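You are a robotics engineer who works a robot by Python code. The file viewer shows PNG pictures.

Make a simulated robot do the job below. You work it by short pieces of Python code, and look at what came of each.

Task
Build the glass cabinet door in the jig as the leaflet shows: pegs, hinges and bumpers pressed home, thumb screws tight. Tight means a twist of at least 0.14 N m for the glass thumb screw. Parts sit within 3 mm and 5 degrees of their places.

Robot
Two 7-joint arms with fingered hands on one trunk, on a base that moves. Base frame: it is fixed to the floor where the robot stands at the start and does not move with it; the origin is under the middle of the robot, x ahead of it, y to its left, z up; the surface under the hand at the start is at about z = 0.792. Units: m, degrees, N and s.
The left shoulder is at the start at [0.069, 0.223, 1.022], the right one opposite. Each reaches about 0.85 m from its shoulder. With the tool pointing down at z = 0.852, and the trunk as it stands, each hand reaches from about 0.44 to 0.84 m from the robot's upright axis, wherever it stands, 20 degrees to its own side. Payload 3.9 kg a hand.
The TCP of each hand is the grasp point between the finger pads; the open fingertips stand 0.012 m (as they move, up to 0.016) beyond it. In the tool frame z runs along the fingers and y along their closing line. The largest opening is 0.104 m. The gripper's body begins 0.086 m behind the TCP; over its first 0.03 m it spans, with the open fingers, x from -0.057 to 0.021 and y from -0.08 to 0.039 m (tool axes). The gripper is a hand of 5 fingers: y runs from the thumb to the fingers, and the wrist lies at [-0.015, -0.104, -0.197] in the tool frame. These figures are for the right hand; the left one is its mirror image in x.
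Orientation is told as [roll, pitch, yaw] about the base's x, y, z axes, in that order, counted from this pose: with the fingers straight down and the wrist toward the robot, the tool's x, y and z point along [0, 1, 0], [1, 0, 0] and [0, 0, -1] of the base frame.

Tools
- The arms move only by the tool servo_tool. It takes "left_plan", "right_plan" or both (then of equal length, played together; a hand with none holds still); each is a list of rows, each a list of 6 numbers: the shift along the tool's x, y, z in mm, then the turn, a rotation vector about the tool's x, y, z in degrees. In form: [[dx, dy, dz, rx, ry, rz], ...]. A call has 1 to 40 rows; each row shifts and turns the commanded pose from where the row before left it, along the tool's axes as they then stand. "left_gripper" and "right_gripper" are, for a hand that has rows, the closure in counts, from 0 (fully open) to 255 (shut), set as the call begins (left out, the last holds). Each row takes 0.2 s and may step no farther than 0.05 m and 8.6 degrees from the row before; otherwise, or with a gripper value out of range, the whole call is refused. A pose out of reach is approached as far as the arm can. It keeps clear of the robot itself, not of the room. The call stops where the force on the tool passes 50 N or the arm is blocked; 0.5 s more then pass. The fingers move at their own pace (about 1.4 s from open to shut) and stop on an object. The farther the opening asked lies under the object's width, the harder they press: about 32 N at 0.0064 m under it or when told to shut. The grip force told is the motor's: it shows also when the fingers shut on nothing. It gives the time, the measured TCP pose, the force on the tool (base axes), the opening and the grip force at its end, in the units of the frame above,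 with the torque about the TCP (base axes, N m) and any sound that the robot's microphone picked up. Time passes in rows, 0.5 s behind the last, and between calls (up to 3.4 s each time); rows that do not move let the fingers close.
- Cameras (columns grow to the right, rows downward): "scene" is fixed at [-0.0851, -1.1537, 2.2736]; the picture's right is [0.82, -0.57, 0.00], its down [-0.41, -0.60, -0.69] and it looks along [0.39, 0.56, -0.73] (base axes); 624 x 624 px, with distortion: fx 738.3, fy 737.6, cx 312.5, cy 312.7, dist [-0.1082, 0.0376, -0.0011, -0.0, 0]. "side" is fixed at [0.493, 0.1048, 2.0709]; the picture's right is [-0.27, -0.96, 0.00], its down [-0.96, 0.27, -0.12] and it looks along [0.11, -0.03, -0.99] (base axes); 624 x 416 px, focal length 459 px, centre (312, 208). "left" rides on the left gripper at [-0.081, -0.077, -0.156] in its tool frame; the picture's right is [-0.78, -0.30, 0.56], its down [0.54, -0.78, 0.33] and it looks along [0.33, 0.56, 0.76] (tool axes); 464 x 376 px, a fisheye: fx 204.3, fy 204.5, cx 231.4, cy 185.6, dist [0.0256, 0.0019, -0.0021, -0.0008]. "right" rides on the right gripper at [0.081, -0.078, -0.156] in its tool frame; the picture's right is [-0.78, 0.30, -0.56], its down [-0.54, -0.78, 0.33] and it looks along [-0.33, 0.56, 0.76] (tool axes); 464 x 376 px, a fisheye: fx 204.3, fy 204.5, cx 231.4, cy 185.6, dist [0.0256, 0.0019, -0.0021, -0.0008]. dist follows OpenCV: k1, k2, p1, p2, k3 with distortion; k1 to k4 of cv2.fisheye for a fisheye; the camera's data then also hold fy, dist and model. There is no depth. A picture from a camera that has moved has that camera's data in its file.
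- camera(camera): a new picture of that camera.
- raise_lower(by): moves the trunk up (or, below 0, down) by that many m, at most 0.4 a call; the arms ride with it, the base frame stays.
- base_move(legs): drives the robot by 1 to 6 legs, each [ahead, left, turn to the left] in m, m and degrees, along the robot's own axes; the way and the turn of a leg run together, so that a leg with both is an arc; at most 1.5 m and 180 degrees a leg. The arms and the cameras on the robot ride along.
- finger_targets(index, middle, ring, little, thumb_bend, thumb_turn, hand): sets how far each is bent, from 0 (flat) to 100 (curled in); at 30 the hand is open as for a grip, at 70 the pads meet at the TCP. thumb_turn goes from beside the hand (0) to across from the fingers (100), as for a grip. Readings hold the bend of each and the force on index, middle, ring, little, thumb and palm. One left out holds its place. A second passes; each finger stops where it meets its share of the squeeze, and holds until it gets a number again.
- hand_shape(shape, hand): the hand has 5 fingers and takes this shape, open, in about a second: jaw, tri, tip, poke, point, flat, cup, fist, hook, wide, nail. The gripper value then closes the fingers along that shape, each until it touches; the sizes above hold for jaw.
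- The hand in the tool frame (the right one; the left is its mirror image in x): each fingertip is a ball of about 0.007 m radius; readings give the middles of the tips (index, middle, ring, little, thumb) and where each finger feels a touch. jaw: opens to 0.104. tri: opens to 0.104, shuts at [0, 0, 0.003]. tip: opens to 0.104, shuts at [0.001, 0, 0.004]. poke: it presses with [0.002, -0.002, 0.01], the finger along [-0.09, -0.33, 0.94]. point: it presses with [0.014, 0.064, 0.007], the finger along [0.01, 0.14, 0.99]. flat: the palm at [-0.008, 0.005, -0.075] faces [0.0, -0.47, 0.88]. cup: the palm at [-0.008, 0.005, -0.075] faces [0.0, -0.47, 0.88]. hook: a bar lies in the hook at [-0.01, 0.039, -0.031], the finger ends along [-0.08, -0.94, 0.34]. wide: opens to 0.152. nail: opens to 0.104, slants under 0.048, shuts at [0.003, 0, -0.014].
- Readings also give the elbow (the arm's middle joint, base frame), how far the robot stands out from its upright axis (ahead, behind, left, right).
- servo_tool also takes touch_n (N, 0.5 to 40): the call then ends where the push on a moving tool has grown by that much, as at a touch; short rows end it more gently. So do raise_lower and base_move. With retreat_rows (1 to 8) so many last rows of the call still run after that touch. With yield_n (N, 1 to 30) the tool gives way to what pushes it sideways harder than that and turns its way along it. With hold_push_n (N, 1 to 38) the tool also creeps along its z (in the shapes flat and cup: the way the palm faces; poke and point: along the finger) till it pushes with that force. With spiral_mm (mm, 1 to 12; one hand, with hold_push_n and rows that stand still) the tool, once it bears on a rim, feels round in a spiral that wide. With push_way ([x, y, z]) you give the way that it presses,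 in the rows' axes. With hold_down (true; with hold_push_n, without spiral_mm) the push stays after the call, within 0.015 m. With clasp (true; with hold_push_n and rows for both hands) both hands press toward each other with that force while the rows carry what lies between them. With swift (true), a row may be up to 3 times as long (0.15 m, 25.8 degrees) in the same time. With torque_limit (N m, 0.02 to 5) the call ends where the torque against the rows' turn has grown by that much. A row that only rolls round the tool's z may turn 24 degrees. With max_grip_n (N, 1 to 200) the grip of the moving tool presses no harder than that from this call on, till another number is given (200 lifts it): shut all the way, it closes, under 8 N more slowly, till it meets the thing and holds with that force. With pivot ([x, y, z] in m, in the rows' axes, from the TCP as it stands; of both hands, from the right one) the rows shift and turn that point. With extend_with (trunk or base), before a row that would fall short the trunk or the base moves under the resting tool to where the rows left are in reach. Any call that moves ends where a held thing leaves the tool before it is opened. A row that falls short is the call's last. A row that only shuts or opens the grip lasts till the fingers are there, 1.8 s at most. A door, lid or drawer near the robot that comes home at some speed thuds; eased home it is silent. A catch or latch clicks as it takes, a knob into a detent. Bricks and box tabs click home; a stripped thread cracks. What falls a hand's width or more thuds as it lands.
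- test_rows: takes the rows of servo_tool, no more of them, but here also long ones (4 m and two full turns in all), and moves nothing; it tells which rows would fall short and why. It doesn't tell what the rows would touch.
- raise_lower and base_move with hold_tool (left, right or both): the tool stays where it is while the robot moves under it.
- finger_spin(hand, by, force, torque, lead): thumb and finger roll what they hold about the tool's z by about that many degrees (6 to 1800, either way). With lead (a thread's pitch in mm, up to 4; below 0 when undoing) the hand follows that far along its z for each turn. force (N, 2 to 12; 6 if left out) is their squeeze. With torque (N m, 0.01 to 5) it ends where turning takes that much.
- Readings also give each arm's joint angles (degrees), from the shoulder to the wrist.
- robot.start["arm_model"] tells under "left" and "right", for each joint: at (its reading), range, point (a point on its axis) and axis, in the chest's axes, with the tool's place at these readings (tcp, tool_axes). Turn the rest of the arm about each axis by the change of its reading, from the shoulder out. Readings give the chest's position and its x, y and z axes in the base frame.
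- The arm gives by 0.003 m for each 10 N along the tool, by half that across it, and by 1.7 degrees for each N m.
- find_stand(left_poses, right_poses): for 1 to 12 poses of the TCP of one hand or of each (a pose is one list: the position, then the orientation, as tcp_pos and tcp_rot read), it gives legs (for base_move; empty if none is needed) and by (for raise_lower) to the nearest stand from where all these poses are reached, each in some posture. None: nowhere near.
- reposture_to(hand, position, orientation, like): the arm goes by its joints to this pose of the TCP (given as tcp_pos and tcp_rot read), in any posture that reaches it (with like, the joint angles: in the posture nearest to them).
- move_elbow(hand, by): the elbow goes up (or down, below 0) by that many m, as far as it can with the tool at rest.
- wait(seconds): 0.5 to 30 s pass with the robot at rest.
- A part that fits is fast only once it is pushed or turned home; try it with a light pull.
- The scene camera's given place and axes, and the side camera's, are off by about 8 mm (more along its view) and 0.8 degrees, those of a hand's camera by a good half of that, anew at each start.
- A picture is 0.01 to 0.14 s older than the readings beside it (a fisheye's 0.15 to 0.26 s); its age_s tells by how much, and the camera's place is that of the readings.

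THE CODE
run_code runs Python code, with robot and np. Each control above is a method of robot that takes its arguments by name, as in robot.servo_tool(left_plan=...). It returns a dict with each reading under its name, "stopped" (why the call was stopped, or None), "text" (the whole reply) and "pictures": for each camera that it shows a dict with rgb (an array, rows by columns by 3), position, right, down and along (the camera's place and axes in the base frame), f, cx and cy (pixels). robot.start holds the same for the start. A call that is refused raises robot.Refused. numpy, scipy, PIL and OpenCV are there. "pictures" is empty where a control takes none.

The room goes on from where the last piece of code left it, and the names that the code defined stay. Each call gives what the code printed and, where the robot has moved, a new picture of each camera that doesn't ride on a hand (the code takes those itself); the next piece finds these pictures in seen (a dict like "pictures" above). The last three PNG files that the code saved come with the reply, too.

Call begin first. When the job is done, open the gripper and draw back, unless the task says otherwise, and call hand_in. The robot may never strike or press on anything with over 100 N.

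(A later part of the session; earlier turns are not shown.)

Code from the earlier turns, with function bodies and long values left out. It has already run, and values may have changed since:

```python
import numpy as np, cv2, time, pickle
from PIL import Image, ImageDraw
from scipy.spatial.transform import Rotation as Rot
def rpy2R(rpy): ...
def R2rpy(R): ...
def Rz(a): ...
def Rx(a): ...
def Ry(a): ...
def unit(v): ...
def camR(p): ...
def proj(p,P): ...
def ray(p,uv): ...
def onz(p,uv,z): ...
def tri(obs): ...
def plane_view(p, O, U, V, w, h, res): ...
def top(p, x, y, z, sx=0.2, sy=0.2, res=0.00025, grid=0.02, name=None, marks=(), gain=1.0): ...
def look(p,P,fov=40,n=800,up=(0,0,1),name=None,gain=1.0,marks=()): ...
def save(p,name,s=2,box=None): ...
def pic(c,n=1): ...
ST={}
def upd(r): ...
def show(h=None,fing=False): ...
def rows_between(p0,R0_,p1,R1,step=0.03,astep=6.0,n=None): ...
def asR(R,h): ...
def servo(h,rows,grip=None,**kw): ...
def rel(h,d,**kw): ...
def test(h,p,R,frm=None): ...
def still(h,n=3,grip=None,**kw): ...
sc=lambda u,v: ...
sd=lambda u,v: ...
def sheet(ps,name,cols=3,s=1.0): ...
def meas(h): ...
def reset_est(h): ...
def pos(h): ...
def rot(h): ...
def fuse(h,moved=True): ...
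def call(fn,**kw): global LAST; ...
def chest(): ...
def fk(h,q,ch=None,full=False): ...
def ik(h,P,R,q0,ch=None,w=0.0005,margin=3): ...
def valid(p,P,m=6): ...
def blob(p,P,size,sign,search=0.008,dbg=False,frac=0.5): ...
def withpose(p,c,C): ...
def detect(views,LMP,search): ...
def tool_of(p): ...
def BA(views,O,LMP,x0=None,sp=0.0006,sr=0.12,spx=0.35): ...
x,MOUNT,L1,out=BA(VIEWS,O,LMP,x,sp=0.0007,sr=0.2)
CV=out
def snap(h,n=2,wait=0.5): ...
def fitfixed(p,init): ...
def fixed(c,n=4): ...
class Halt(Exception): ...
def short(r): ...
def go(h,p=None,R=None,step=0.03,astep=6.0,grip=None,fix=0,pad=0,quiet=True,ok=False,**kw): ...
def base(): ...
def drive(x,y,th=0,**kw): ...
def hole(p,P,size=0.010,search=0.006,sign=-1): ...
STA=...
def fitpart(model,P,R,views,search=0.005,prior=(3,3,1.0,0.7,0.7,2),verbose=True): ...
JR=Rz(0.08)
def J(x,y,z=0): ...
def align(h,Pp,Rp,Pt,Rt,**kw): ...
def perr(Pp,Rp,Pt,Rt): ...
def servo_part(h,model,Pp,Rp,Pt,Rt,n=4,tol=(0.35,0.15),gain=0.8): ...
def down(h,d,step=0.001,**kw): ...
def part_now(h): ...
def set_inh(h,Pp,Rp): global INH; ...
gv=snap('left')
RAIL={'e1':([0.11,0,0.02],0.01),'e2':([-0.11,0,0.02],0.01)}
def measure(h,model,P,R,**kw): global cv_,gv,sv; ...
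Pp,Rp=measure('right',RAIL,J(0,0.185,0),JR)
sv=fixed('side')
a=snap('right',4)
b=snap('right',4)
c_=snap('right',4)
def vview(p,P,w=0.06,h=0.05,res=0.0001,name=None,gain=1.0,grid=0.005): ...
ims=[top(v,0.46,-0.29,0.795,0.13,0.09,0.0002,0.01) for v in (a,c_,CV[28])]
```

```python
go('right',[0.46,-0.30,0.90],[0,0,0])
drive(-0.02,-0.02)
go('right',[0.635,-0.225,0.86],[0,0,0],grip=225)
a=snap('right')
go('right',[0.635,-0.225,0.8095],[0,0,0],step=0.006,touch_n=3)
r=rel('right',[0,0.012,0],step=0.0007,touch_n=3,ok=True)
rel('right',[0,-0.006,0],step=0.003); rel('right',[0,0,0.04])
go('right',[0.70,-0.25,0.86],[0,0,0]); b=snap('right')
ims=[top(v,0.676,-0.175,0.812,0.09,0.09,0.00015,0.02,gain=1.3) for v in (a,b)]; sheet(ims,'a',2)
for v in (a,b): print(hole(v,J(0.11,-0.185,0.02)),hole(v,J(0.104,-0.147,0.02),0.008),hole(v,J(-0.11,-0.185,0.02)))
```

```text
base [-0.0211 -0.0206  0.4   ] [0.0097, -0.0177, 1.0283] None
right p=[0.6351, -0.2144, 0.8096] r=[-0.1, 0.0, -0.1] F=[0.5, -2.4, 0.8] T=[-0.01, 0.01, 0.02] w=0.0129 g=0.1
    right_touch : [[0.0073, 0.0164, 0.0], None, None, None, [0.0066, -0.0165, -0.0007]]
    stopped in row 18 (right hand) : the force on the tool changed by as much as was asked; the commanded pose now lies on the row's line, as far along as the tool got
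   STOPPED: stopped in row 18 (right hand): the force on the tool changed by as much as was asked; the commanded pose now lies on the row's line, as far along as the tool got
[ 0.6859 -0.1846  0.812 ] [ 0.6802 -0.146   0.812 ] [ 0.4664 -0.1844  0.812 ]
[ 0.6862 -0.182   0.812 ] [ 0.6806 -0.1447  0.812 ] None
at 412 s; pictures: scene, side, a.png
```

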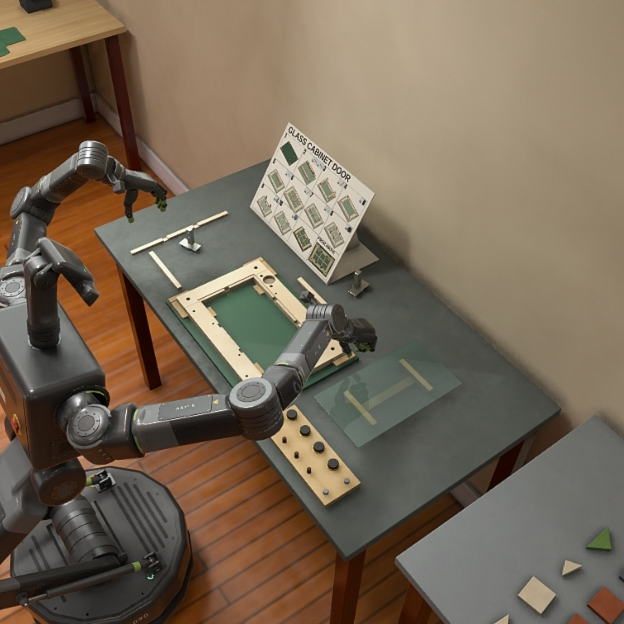

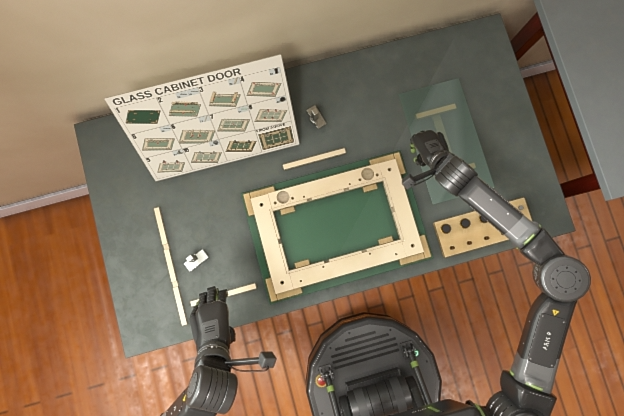

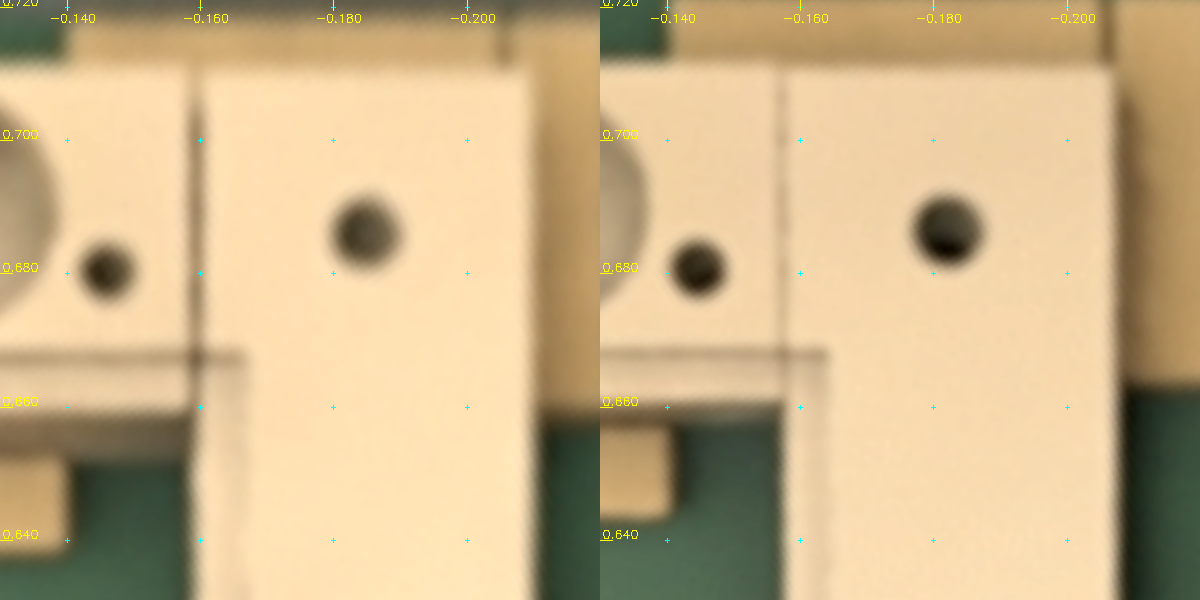

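```python
sv=fixed('side'); cv_=fixed('scene')
fitpart(STA,J(0.11,0,0),JR,[sv,cv_]) 
for s in ((1,1),(1,-1),(-1,1),(-1,-1)): print(s,hole(sv,J(0.11*s[0],0.185*s[1],0.02)),J(0.11*s[0],0.185*s[1],0.02))
go('right',[0.52,-0.29,0.88],[0,0,0],grip=195)
drive(-0.07,-0.05)
def locate(h,P,size,sign=-1,search=0.004):
    v=snap(h); X=hole(v,P,size,search,sign); return v,X
PG=[np.array([0.4317,-0.2901,0.802]),np.array([0.4318,-0.3403,0.802]),np.array([0.4319,-0.3901,0.802]),np.array([0.432,-0.44,0.802])]
go('right',PG[0]+[0,0,0.04],[0,0,0])
v,X=locate('right',PG[0],0.018); print(X,pos('right'))
go('right',PG[0]+[0.0005,-0.0003,0.007],[0,0,0],step=0.005,touch_n=3,quiet=False)
v1=snap('right')
still('right',3,grip=255,max_grip_n=10); show('right',True)
v2=snap('right')
rel('right',[0,0,0.012],step=0.003,touch_n=6); rel('right',[0,0,0.02],step=0.008); show('right',True)
v3=snap('right')
sheet([look(v,v['tcp']+[0,0,-0.008],18,450,gain=1.3)['rgb'] for v in (v1,v2,v3)],'a')
```

```text
part [0.6863 0.0012 0.7929] [-0.89 -0.22  0.04] [(0, 'e1', 0.3), (0, 'e2', 0.4), (0, 'd1', 0.2), (0, 'd2', 0.1), (0, 'd3', 0.2), (0, 'd4', 0.1), (0, 's1', 0.2), (0, 's2', 0.1), (1, 'e2', 1.5), (1, 'd1', 0.2), (1, 'd2', 0.0), (1, 's1', 0.2)]
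(1, 1) [0.6851 0.1859 0.812 ] [0.6857 0.186  0.812 ]
(1, -1) [ 0.6863 -0.1829  0.812 ] [ 0.6863 -0.184   0.812 ]
(-1, 1) [0.465  0.1856 0.812 ] [0.4657 0.1856 0.812 ]
(-1, -1) [ 0.4667 -0.1834  0.812 ] [ 0.4663 -0.1844  0.812 ]
base [-0.0741 -0.0487  0.1   ] [-0.0402, -0.0457, 1.03] None
[ 0.4319 -0.2891  0.802 ] [ 0.4311 -0.2902  0.8425]
right p=[0.4314, -0.2902, 0.8086] r=[0.1, 0.3, -0.1] F=[0.3, 0.4, 3.2] T=[-0.02, -0.08, 0.02] w=0.0244 g=0.1
    right_touch : [[0.003, 0.0214, 0.0116], None, None, None, None]
    stopped in row 7 (right hand) : the force on the tool changed by as much as was asked; the commanded pose now lies on the row's line, as far along as the tool got
   STOPPED: stopped in row 7 (right hand): the force on the tool changed by as much as was asked; the commanded pose now lies on the row's line, as far along as the tool got
Traceback (most recent call last):
  File "code52", line 12, in <module>
    go('right',PG[0]+[0.0005,-0.0003,0.007],[0,0,0],step=0.005,touch_n=3,quiet=False)
    ~~^^^^^^^^^^^^^^^^^^^^^^^^^^^^^^^^^^^^^^^^^^^^^^^^^^^^^^^^^^^^^^^^^^^^^^^^^^^^^^^
  File "code21", line 12, in go
    if (r['stopped'] or short(r)) and not ok: raise Halt('halted')
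                                              ^^^^^^^^^^^^^^^^^^^^
Halt: halted
at 420 s; pictures: scene, side
```

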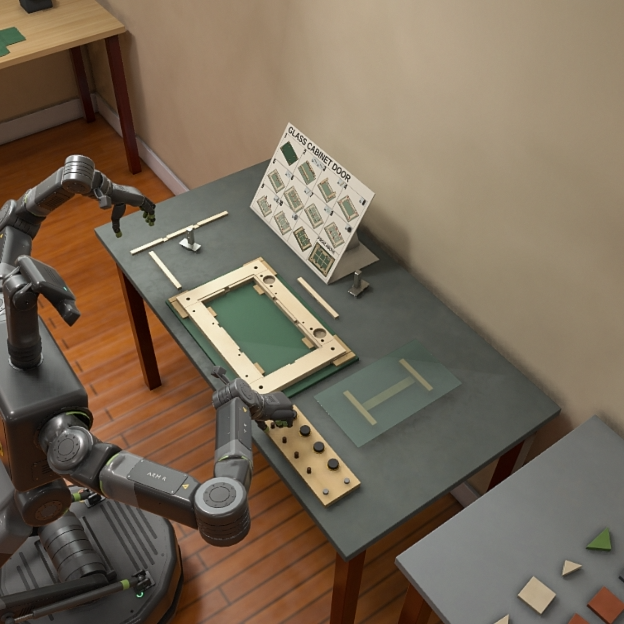

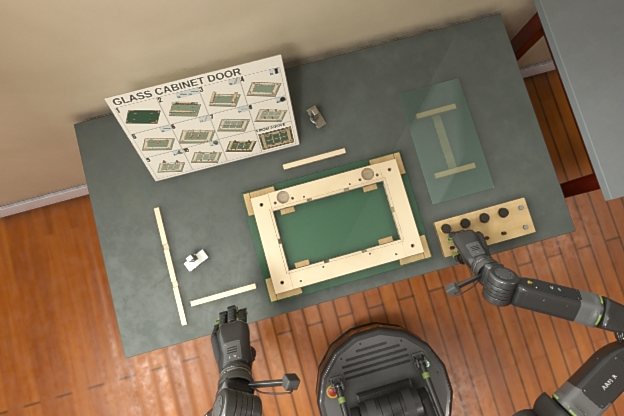

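```python
rel('right',[0,0,0.0009]); show('right',True)
v1=snap('right')
still('right',3,grip=255,max_grip_n=10); show('right',True)
v2=snap('right'); zg=pos('right')[2]
rel('right',[0,0,0.012],step=0.003,touch_n=6); rel('right',[0,0,0.02],step=0.008); show('right',True)
v3=snap('right')
sheet([look(v,v['tcp']+[0,0,-0.008],18,450,gain=1.3)['rgb'] for v in (v1,v2,v3)],'a')
```

```text
right p=[0.4319, -0.2904, 0.8086] r=[0.1, 0.3, -0.1] F=[1.0, -0.4, 2.9] T=[0.03, -0.07, -0.02] w=0.0213 g=0.0
   ff=[2.5, 0.0, 0.0, 0.0, 0.0, 0.0] bend=[59.0, 93.0, 95.0, 96.0, 61.0, 100.0] tips=[[-0.0003, 0.0193, 0.0054], [-0.0077, -0.0041, -0.047], [-0.0246, -0.0065, -0.0554], [-0.0354, -0.0072, -0.0614], [0.0, -0.0206, 0.0028]]
    right_touch : [[0.0038, 0.0208, 0.0124], None, None, None, None]
right p=[0.4316, -0.2904, 0.8082] r=[0.0, 0.4, -0.2] F=[0.4, -0.5, 0.7] T=[0.02, -0.03, 0.04] w=0.0056 g=4.2
   ff=[7.0, 0.0, 0.1, 0.0, 5.5, 0.0] bend=[66.0, 97.0, 99.0, 100.0, 69.0, 100.0] tips=[[0.001, 0.0109, 0.0035], [-0.0087, -0.0032, -0.0537], [-0.0252, -0.0072, -0.0604], [-0.0355, -0.0067, -0.0676], [-0.0005, -0.0106, 0.0025]]
    left_mean force : [-0.07, 0.0, -0.05]
    right_mean force : [0.45, -0.07, 1.41]
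    right_touch : [[0.002, 0.0068, 0.0055], None, None, None, [0.0007, -0.0041, 0.0028]]
right p=[0.4322, -0.2912, 0.8406] r=[0.0, 0.4, -0.2] F=[0.3, 0.0, -0.3] T=[0.04, -0.04, 0.01] w=0.0069 g=4.5
   ff=[4.5, 0.0, 0.1, 0.0, 4.3, 0.0] bend=[67.0, 99.0, 100.0, 100.0, 68.0, 100.0] tips=[[0.001, 0.0109, 0.0035], [-0.0082, -0.0032, -0.0561], [-0.025, -0.0065, -0.0628], [-0.0357, -0.0059, -0.0689], [-0.0005, -0.0106, 0.0025]]
    right_touch : [[0.0016, 0.0064, 0.0037], None, None, None, [0.0025, -0.0037, 0.0034]]
at 426 s; pictures: scene, side, a.png
```

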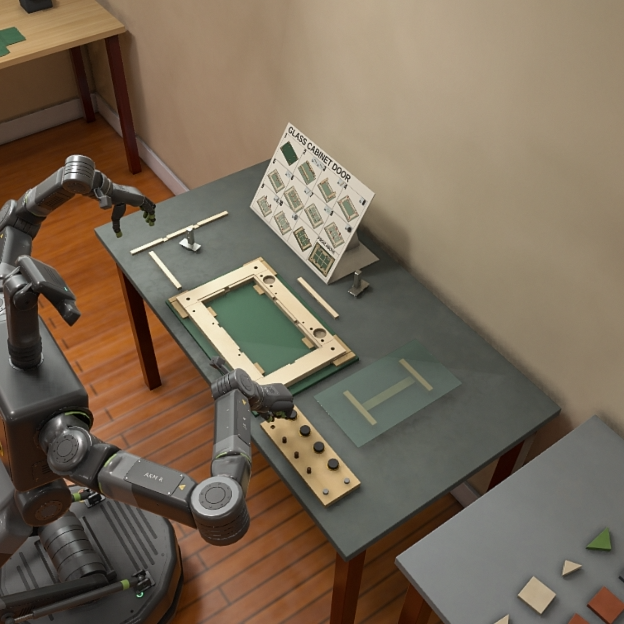

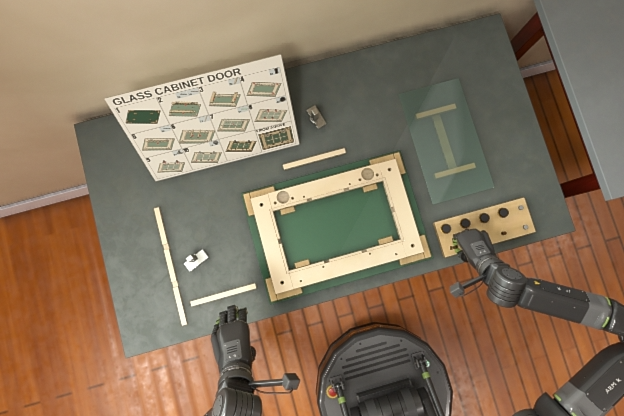

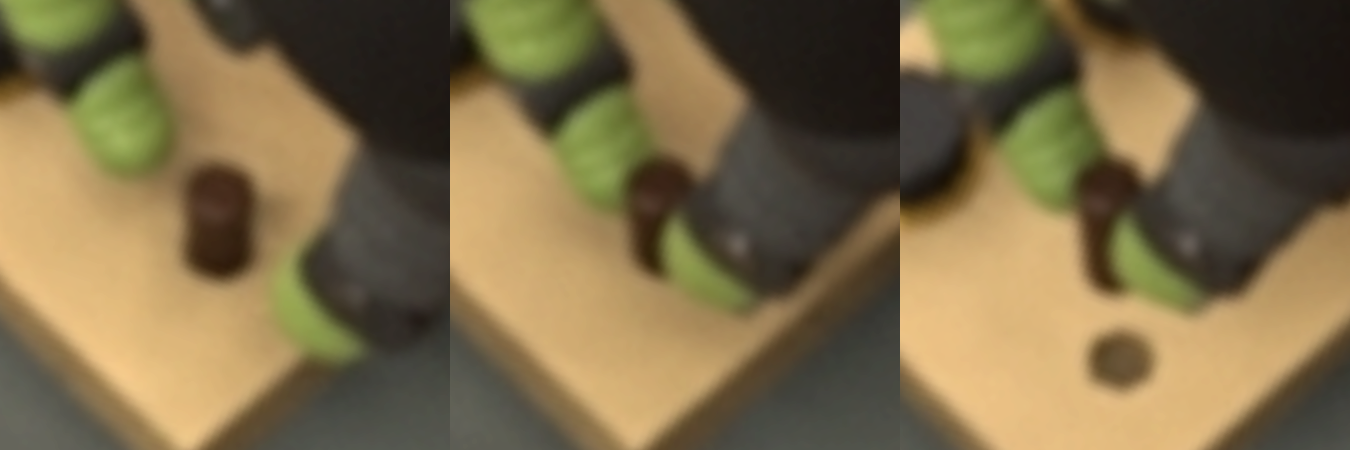

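```python
go('right',[0.46,-0.22,0.90],[0,0,0],step=0.02)
go('right',[0.50,-0.08,0.92],[0,0,0],step=0.02)
def campose(h,target,dist,rpy,pix):
    R=rpy2R(rpy); t,M=MOUNT[h]
    d=ray(dict(position=np.zeros(3),right=M[:,0],down=M[:,1],along=M[:,2],f=204.3,fy=204.5,cx=231.4,cy=185.6,model='fisheye',dist=[0.0256,0.0019,-0.0021,-0.0008]),pix)[0]
    D=R@d; c=np.array(target)-D*dist
    return c-R@t,c,D
for rpy in ([0,-35,-60],[0,-35,-45],[0,-40,-70]):
    P,c,D=campose('left',[0.50,-0.08,0.91],0.15,rpy,(350,130)); print(rpy,P,c,D); print(test('left',P,rpy).split('\n')[0])
```

```text
[0, -35, -60] [ 0.6121 -0.0318  0.8893] [0.4706 0.0541 0.9705] [ 0.1962 -0.8939 -0.4031]
every row is in reach
[0, -35, -45] [ 0.5958 -0.0044  0.8893] [0.4369 0.0419 0.9705] [ 0.4209 -0.8126 -0.4031]
every row is in reach
[0, -40, -70] [ 0.6193 -0.0536  0.8906] [0.4927 0.0616 0.9588] [ 0.0489 -0.9443 -0.3256]
every row is in reach
at 429 s; pictures: scene, side
```

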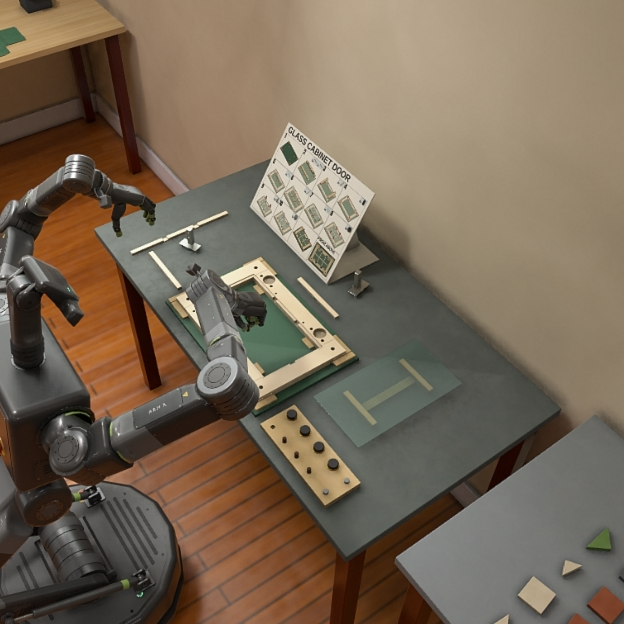

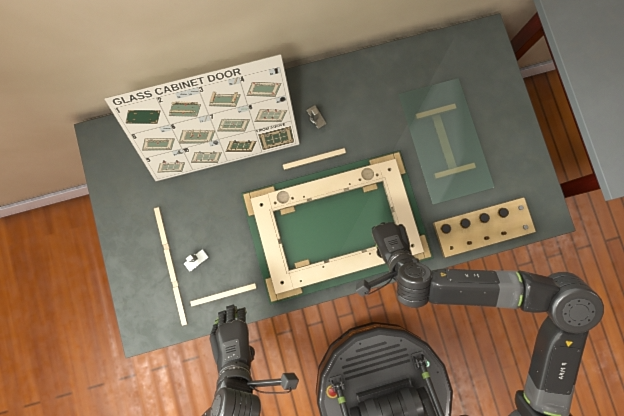

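```python
P,c,D=campose('left',[0.50,-0.08,0.91],0.16,[0,-35,-60],(350,130))
go('left',P+[0,0.12,0.06],[0,-35,-60],grip=200); go('left',P,[0,-35,-60],touch_n=6)
vl=snap('left',4); vr=snap('right',4); show('right',True)
T=pos('right')
sheet([vview(vl,T+[0,0,-0.008],0.05,0.05,gain=1.2),vview(vr,T+[0,0,-0.008],0.05,0.05,gain=1.4)],'a',2,1.3); save(vl,'b'); print(T)
```

```text
right p=[0.4989, -0.0788, 0.9199] r=[0.0, -0.1, 0.3] F=[-0.1, 0.8, -0.3] T=[-0.02, -0.03, -0.02] w=0.0068 g=4.9
   ff=[4.4, 0.1, 0.0, 0.0, 4.3, 0.1] bend=[67.0, 99.0, 100.0, 100.0, 68.0, 100.0] tips=[[0.001, 0.0109, 0.0035], [-0.0082, -0.0032, -0.0561], [-0.025, -0.0065, -0.0628], [-0.0357, -0.0059, -0.0689], [-0.0005, -0.0106, 0.0025]]
    left_mean force : [0.04, 0.26, -0.12]
    right_mean force : [-0.36, 0.25, 0.39]
    right_touch : [[0.0007, 0.0058, 0.0039], None, None, None, [0.0014, -0.0048, 0.0035]]
[ 0.4999 -0.0796  0.9202]
at 439 s; pictures: scene, side, a.png, b.png
```

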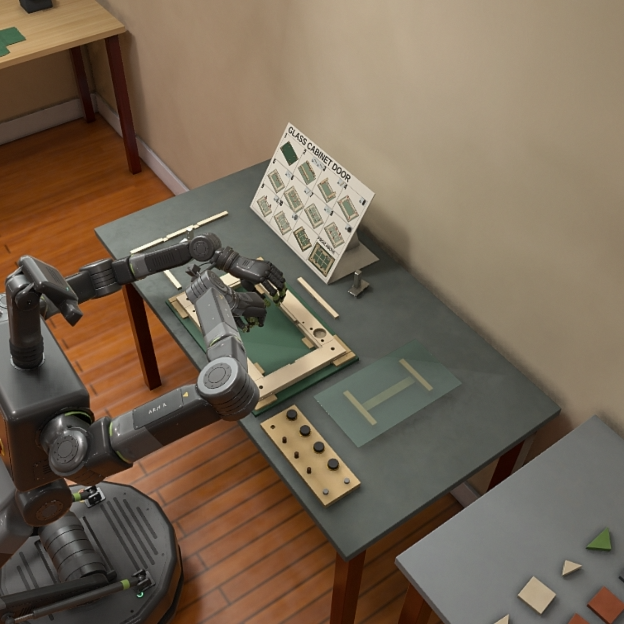

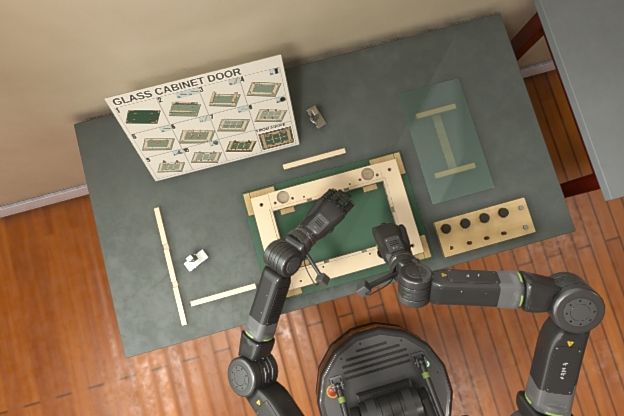

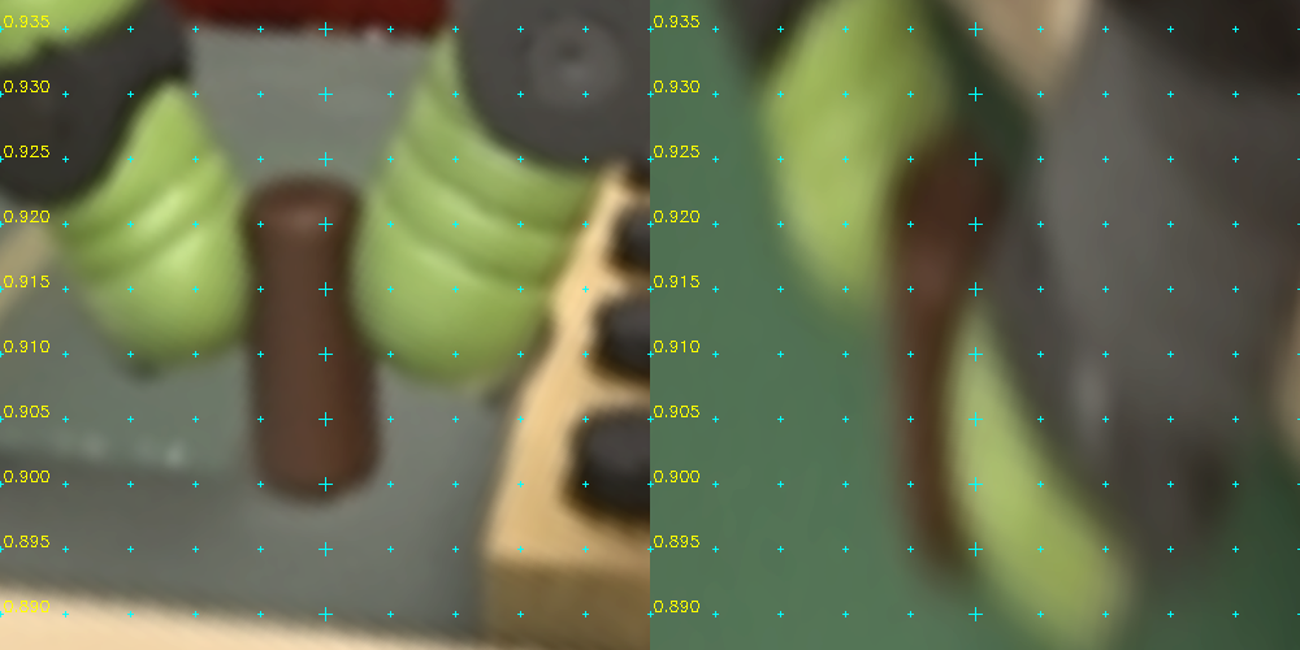

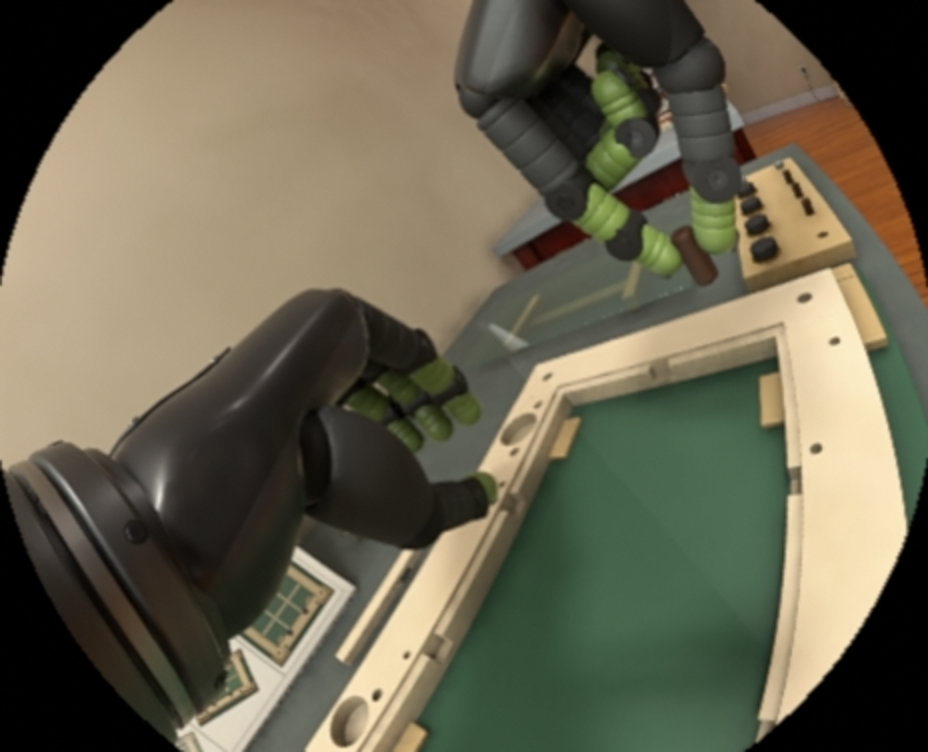

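```python
def fit_axis(obs):
    # obs: list of (view,u_bottom,u_top) in mm in vview planes through the TCP
    A=[];B=[]
    for v,T,ub,ut in obs:
        d=T-v['position']; d[2]=0; U=np.cross(unit(d),[0,0,1]); A.append(U[:2]); B.append([ub,ut])
    return np.linalg.lstsq(np.array(A),np.array(B),rcond=None)[0].T/1000
bt=fit_axis([(vl,T,-0.8,-1.8),(vr,T,-1.4,-2.2)]); print(bt)
tipT=rot('right').T@np.r_[bt[0],-0.0195]; axT=rot('right').T@unit(np.r_[bt[1]-bt[0],0.02]); print(tipT,axT)
def upright(R,axT):
    a=R@axT; v=np.cross(a,[0,0,1]); return Rot.from_rotvec(v/np.linalg.norm(v)*np.arcsin(np.linalg.norm(v))).as_matrix()@R
def hover(h,H,dz,R,**kw): return go(h,np.array(H)+[0,0,dz]-R@tipT,R,**kw)
H=np.array([0.4666,-0.1836,0.812]); Ru=upright(rpy2R([0,0,0]),axT); print(R2rpy(Ru))
hover('right',H,0.06,Ru,step=0.02); hover('right',H,0.022,Ru,step=0.01)
P,c,D=campose('left',H,0.19,[0,-20,-60],(350,150)); print(P,c,D,test('left',P,[0,-20,-60]).split('\n')[0])
vr=snap('right',3); Hm=hole(vr,H,0.01,0.004); print(Hm, pos('right')+rot('right')@tipT)
look(vr,H+[0,0,0.01],18,600,name='a',gain=1.3,marks=[Hm,pos('right')+rot('right')@tipT])
```

```text
[[0.0005 0.0015]
 [0.0015 0.0016]]
[0.0014 0.0005 0.0195] [ 0.0091  0.0502 -0.9987]
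[ 0.5194 -2.8758 -0.013 ]
[ 0.5662 -0.1107  0.8252] [ 0.4377 -0.0473  0.9412] [ 0.1521 -0.7175 -0.6798] every row is in reach
[ 0.4668 -0.1829  0.812 ] [ 0.4665 -0.1834  0.8341]
at 443 s; pictures: scene, side, a.png
```

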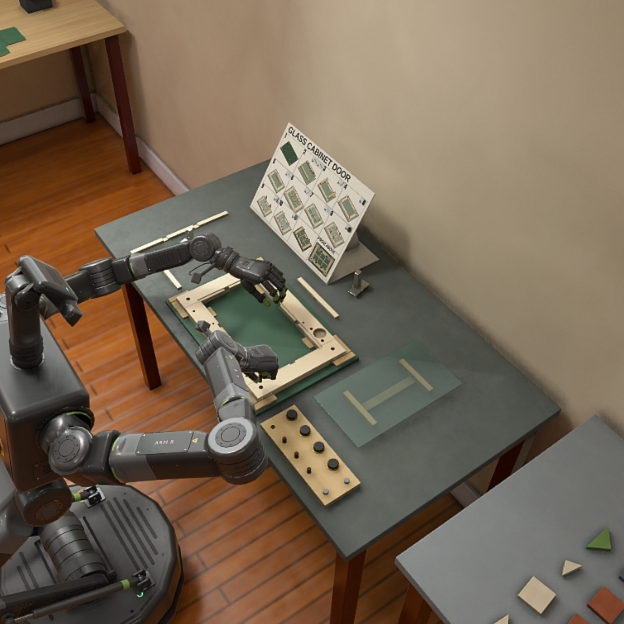

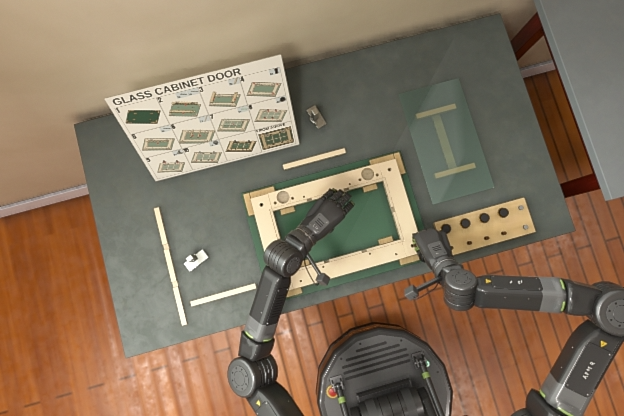

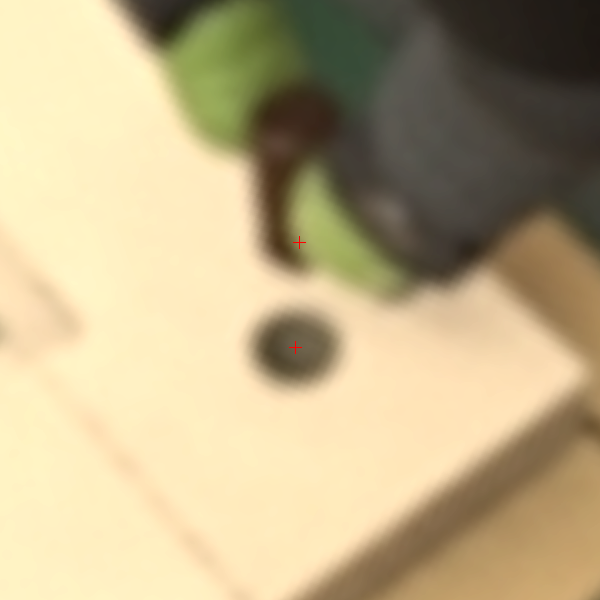

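```python
hover('right',Hm,0.002,Ru,step=0.005,touch_n=2)
vl=snap('left',3); vr=snap('right',3)
ims=[vview(vl,Hm+[0,0,0.008],0.045,0.045,gain=1.1),vview(vr,Hm+[0,0,0.008],0.045,0.045,gain=1.3)]
down('right',0.009,step=0.001,touch_n=2); show('right',True); print('tip depth',0.812-(pos('right')+rot('right')@tipT)[2])
vl=snap('left',3); ims.append(vview(vl,Hm+[0,0,0.008],0.045,0.045,gain=1.1)); sheet(ims,'a')
```

```text
right p=[0.4649, -0.1852, 0.8302] r=[0.5, -2.8, 0.2] F=[-0.1, 0.0, 1.3] T=[0.01, 0.0, -0.01] w=0.0066 g=5.5
    right_touch : [[0.0001, 0.006, 0.0027], None, None, None, [0.0017, -0.004, 0.0042]]
    stopped in row 6 (right hand) : the force on the tool changed by as much as was asked; the commanded pose now lies on the row's line, as far along as the tool got
   STOPPED: stopped in row 6 (right hand): the force on the tool changed by as much as was asked; the commanded pose now lies on the row's line, as far along as the tool got
right p=[0.4649, -0.1852, 0.8302] r=[0.5, -2.8, 0.2] F=[-0.1, 0.0, 1.3] T=[0.01, 0.0, -0.01] w=0.0066 g=5.5
   ff=[5.3, 0.0, 0.0, 0.0, 5.2, 0.1] bend=[67.0, 100.0, 100.0, 100.0, 68.0, 100.0] tips=[[0.0012, 0.0095, 0.0041], [-0.0074, -0.0022, -0.057], [-0.0249, -0.0044, -0.0641], [-0.0372, -0.0061, -0.0695], [0.0, -0.0097, 0.0026]]
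    right_touch : [[0.0001, 0.006, 0.0027], None, None, None, [0.0017, -0.004, 0.0042]]
    stopped in row 6 (right hand) : the force on the tool changed by as much as was asked; the commanded pose now lies on the row's line, as far along as the tool got
   STOPPED: stopped in row 6 (right hand): the force on the tool changed by as much as was asked; the commanded pose now lies on the row's line, as far along as the tool got
tip depth 0.0012410644459055487
at 448 s; pictures: scene, side, a.png
```

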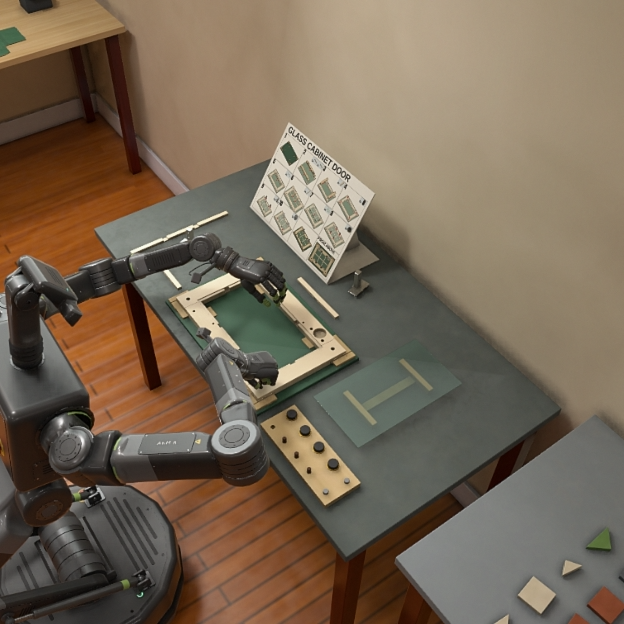

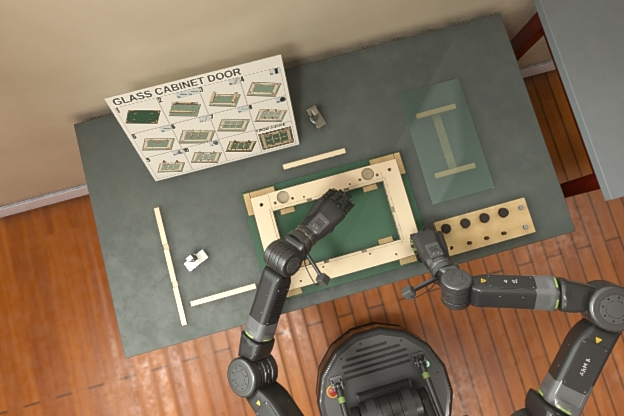

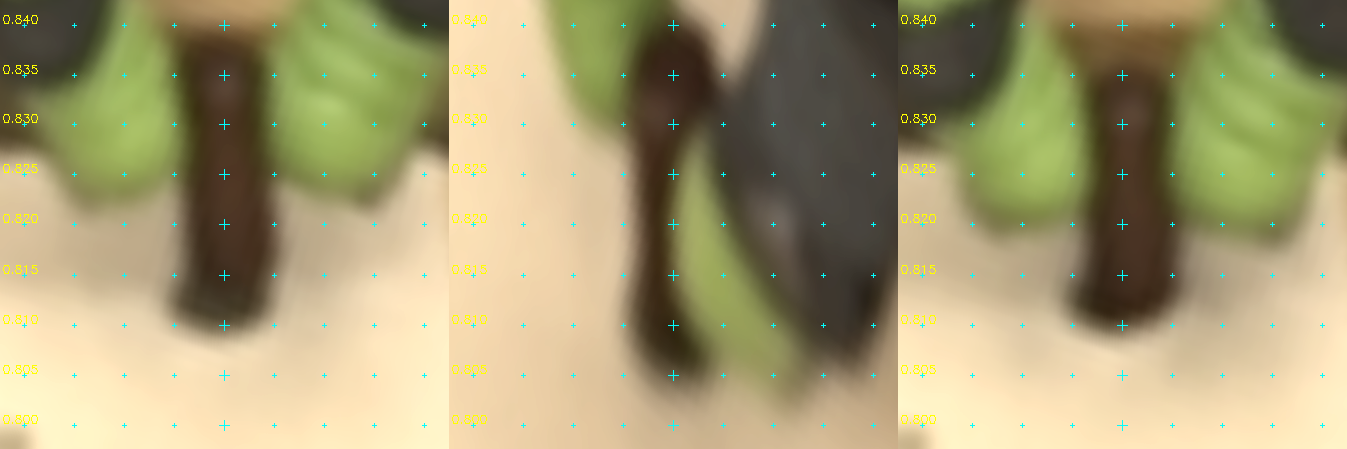

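```python
rel('right',[0.001,0,0.0005],step=0.0005)
down('right',0.006,step=0.0007,touch_n=2.5); show('right',True); print('tip depth',0.812-(pos('right')+rot('right')@tipT)[2])
vl=snap('left',3); vr=snap('right',3)
ims=[vview(vl,Hm+[0,0,0.008],0.045,0.045,gain=1.1),vview(vr,Hm+[0,0,0.008],0.045,0.045,gain=1.3)]; sheet(ims,'a',2)
```

```text
right p=[0.4665, -0.1847, 0.8285] r=[0.5, -2.8, 0.2] F=[0.5, -0.2, 1.1] T=[0.05, -0.03, 0.02] w=0.0066 g=6.7
    right_touch : [[0.0007, 0.0056, 0.0047], None, None, None, [0.0008, -0.0038, 0.0032]]
    stopped in row 5 (right hand) : the force on the tool changed by as much as was asked; the commanded pose now lies on the row's line, as far along as the tool got
   STOPPED: stopped in row 5 (right hand): the force on the tool changed by as much as was asked; the commanded pose now lies on the row's line, as far along as the tool got
right p=[0.4665, -0.1847, 0.8285] r=[0.5, -2.8, 0.2] F=[0.5, -0.2, 1.1] T=[0.05, -0.03, 0.02] w=0.0066 g=6.7
   ff=[6.5, 0.0, 0.0, 0.0, 6.3, 0.1] bend=[67.0, 100.0, 100.0, 100.0, 68.0, 100.0] tips=[[0.0012, 0.0095, 0.0041], [-0.0084, -0.0023, -0.0582], [-0.025, -0.0038, -0.0652], [-0.0369, -0.0055, -0.071], [0.0, -0.0097, 0.0026]]
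    right_touch : [[0.0007, 0.0056, 0.0047], None, None, None, [0.0008, -0.0038, 0.0032]]
    stopped in row 5 (right hand) : the force on the tool changed by as much as was asked; the commanded pose now lies on the row's line, as far along as the tool got
   STOPPED: stopped in row 5 (right hand): the force on the tool changed by as much as was asked; the commanded pose now lies on the row's line, as far along as the tool got
tip depth 0.0029410644459055835
at 452 s; pictures: scene, side, a.png
```

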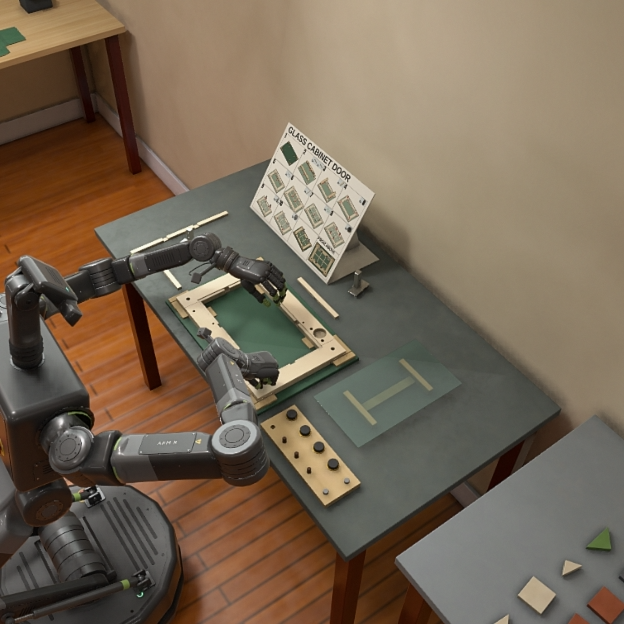

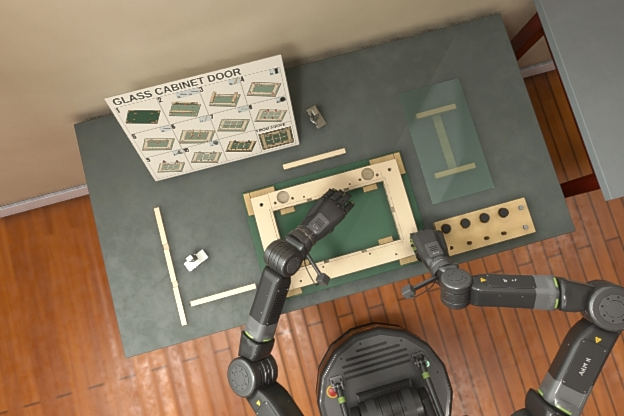

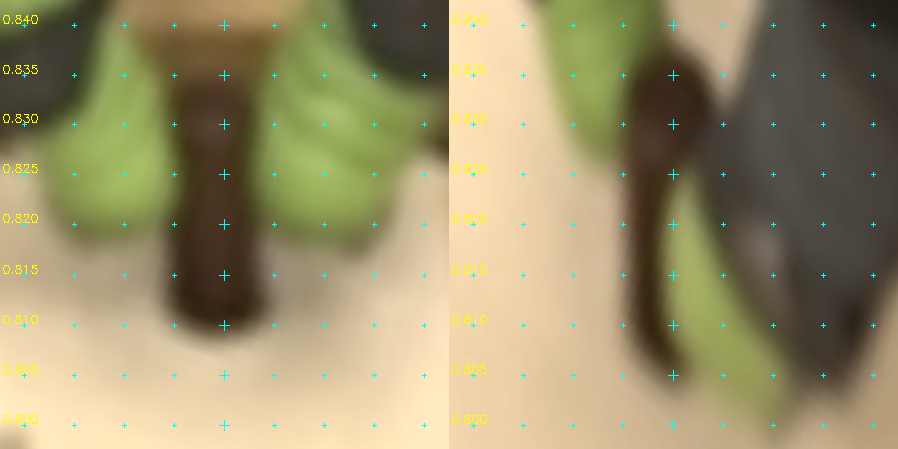

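```python
ims=[]
for i in range(3):
    down('right',0.0015,step=0.0005,touch_n=6); call('wait',seconds=0.5); print(pos('right'),ST['right_mean force'] if 'right_mean force' in ST else '',ST['right_grip_force'],ST['right_touch'])
    vl=snap('left',3,0); ims.append(vview(vl,Hm+[0,0,0.008],0.045,0.045,gain=1.1))
    if abs(ST['right_force'][2])>7: break
sheet(ims,'a')
```

```text
[ 0.4663 -0.1845  0.8272] [0.14, 0.13, -0.17] 7.0 [[0.0007, 0.0057, 0.0041], None, None, None, [0.0005, -0.0035, 0.0032]]
[ 0.4665 -0.1843  0.8262] [0.27, -0.39, -0.1] 7.8 [[0.0006, 0.0059, 0.0037], None, None, None, [0.0006, -0.0033, 0.0032]]
[ 0.4663 -0.1846  0.825 ] [0.47, -0.05, 0.21] 7.2 [[0.0008, 0.0062, 0.0037], None, None, None, [0.0006, -0.0036, 0.0027]]
at 456 s; pictures: scene, side, a.png
```

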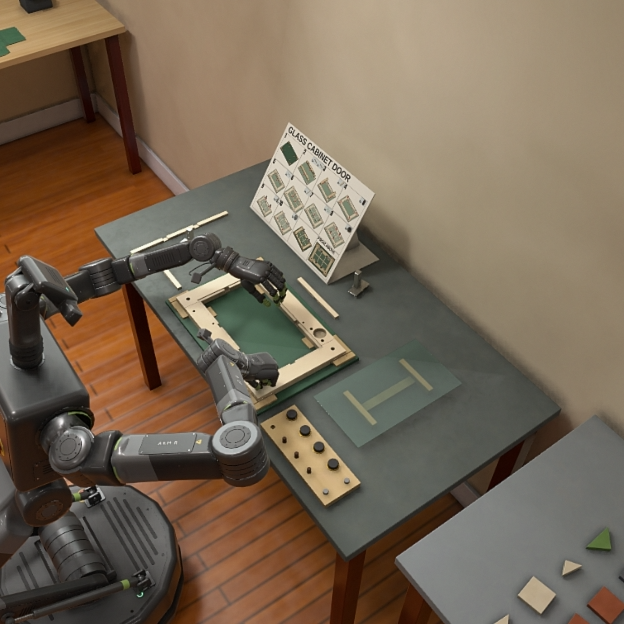

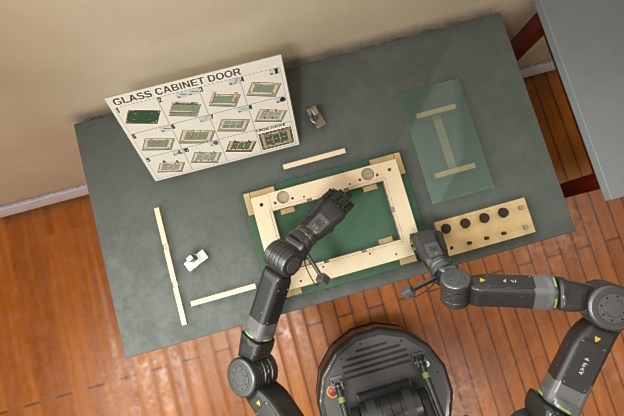

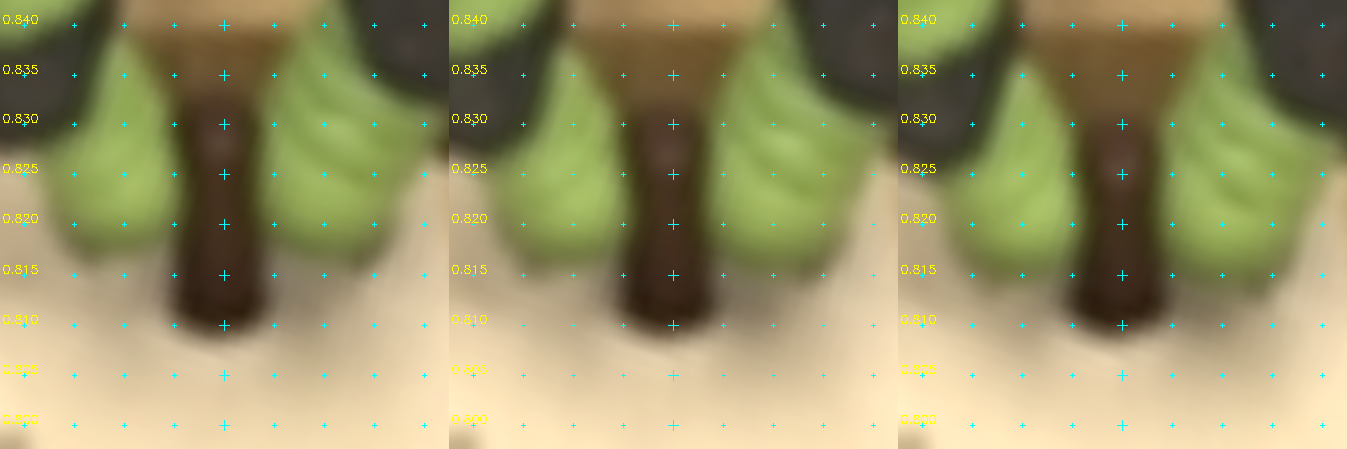

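```python
still('right',2,grip=205); rel('right',[0,0,0.035],step=0.008)
vl=snap('left',3); vr=snap('right',3)
ims=[vview(vl,Hm+[0,0,0.008],0.045,0.045,gain=1.1),vview(vr,Hm+[0,0,0.008],0.045,0.045,gain=1.3)]
call('hand_shape',shape='poke',hand='right'); show('right',True)
vl=snap('left',3); save(vl,'b'); sheet(ims,'a',2)
```

```text
right p=[0.4672, -0.1844, 0.8595] r=[0.5, -2.8, 0.2] F=[0.5, 0.0, 0.0] T=[0.01, 0.02, -0.02] w=0.0 g=0.0
   ff=[0.1, 0.0, 0.0, 0.0, 0.0, 0.0] bend=[67.0, 92.0, 92.0, 93.0, 100.0, 92.0] tips=[[0.002, 0.0046, 0.0038], [-0.0085, -0.0034, -0.0463], [-0.0248, -0.007, -0.0504], [-0.0388, -0.0086, -0.0572], [0.0119, 0.0001, -0.0364]]
at 463 s; pictures: scene, side, b.png, a.png
```

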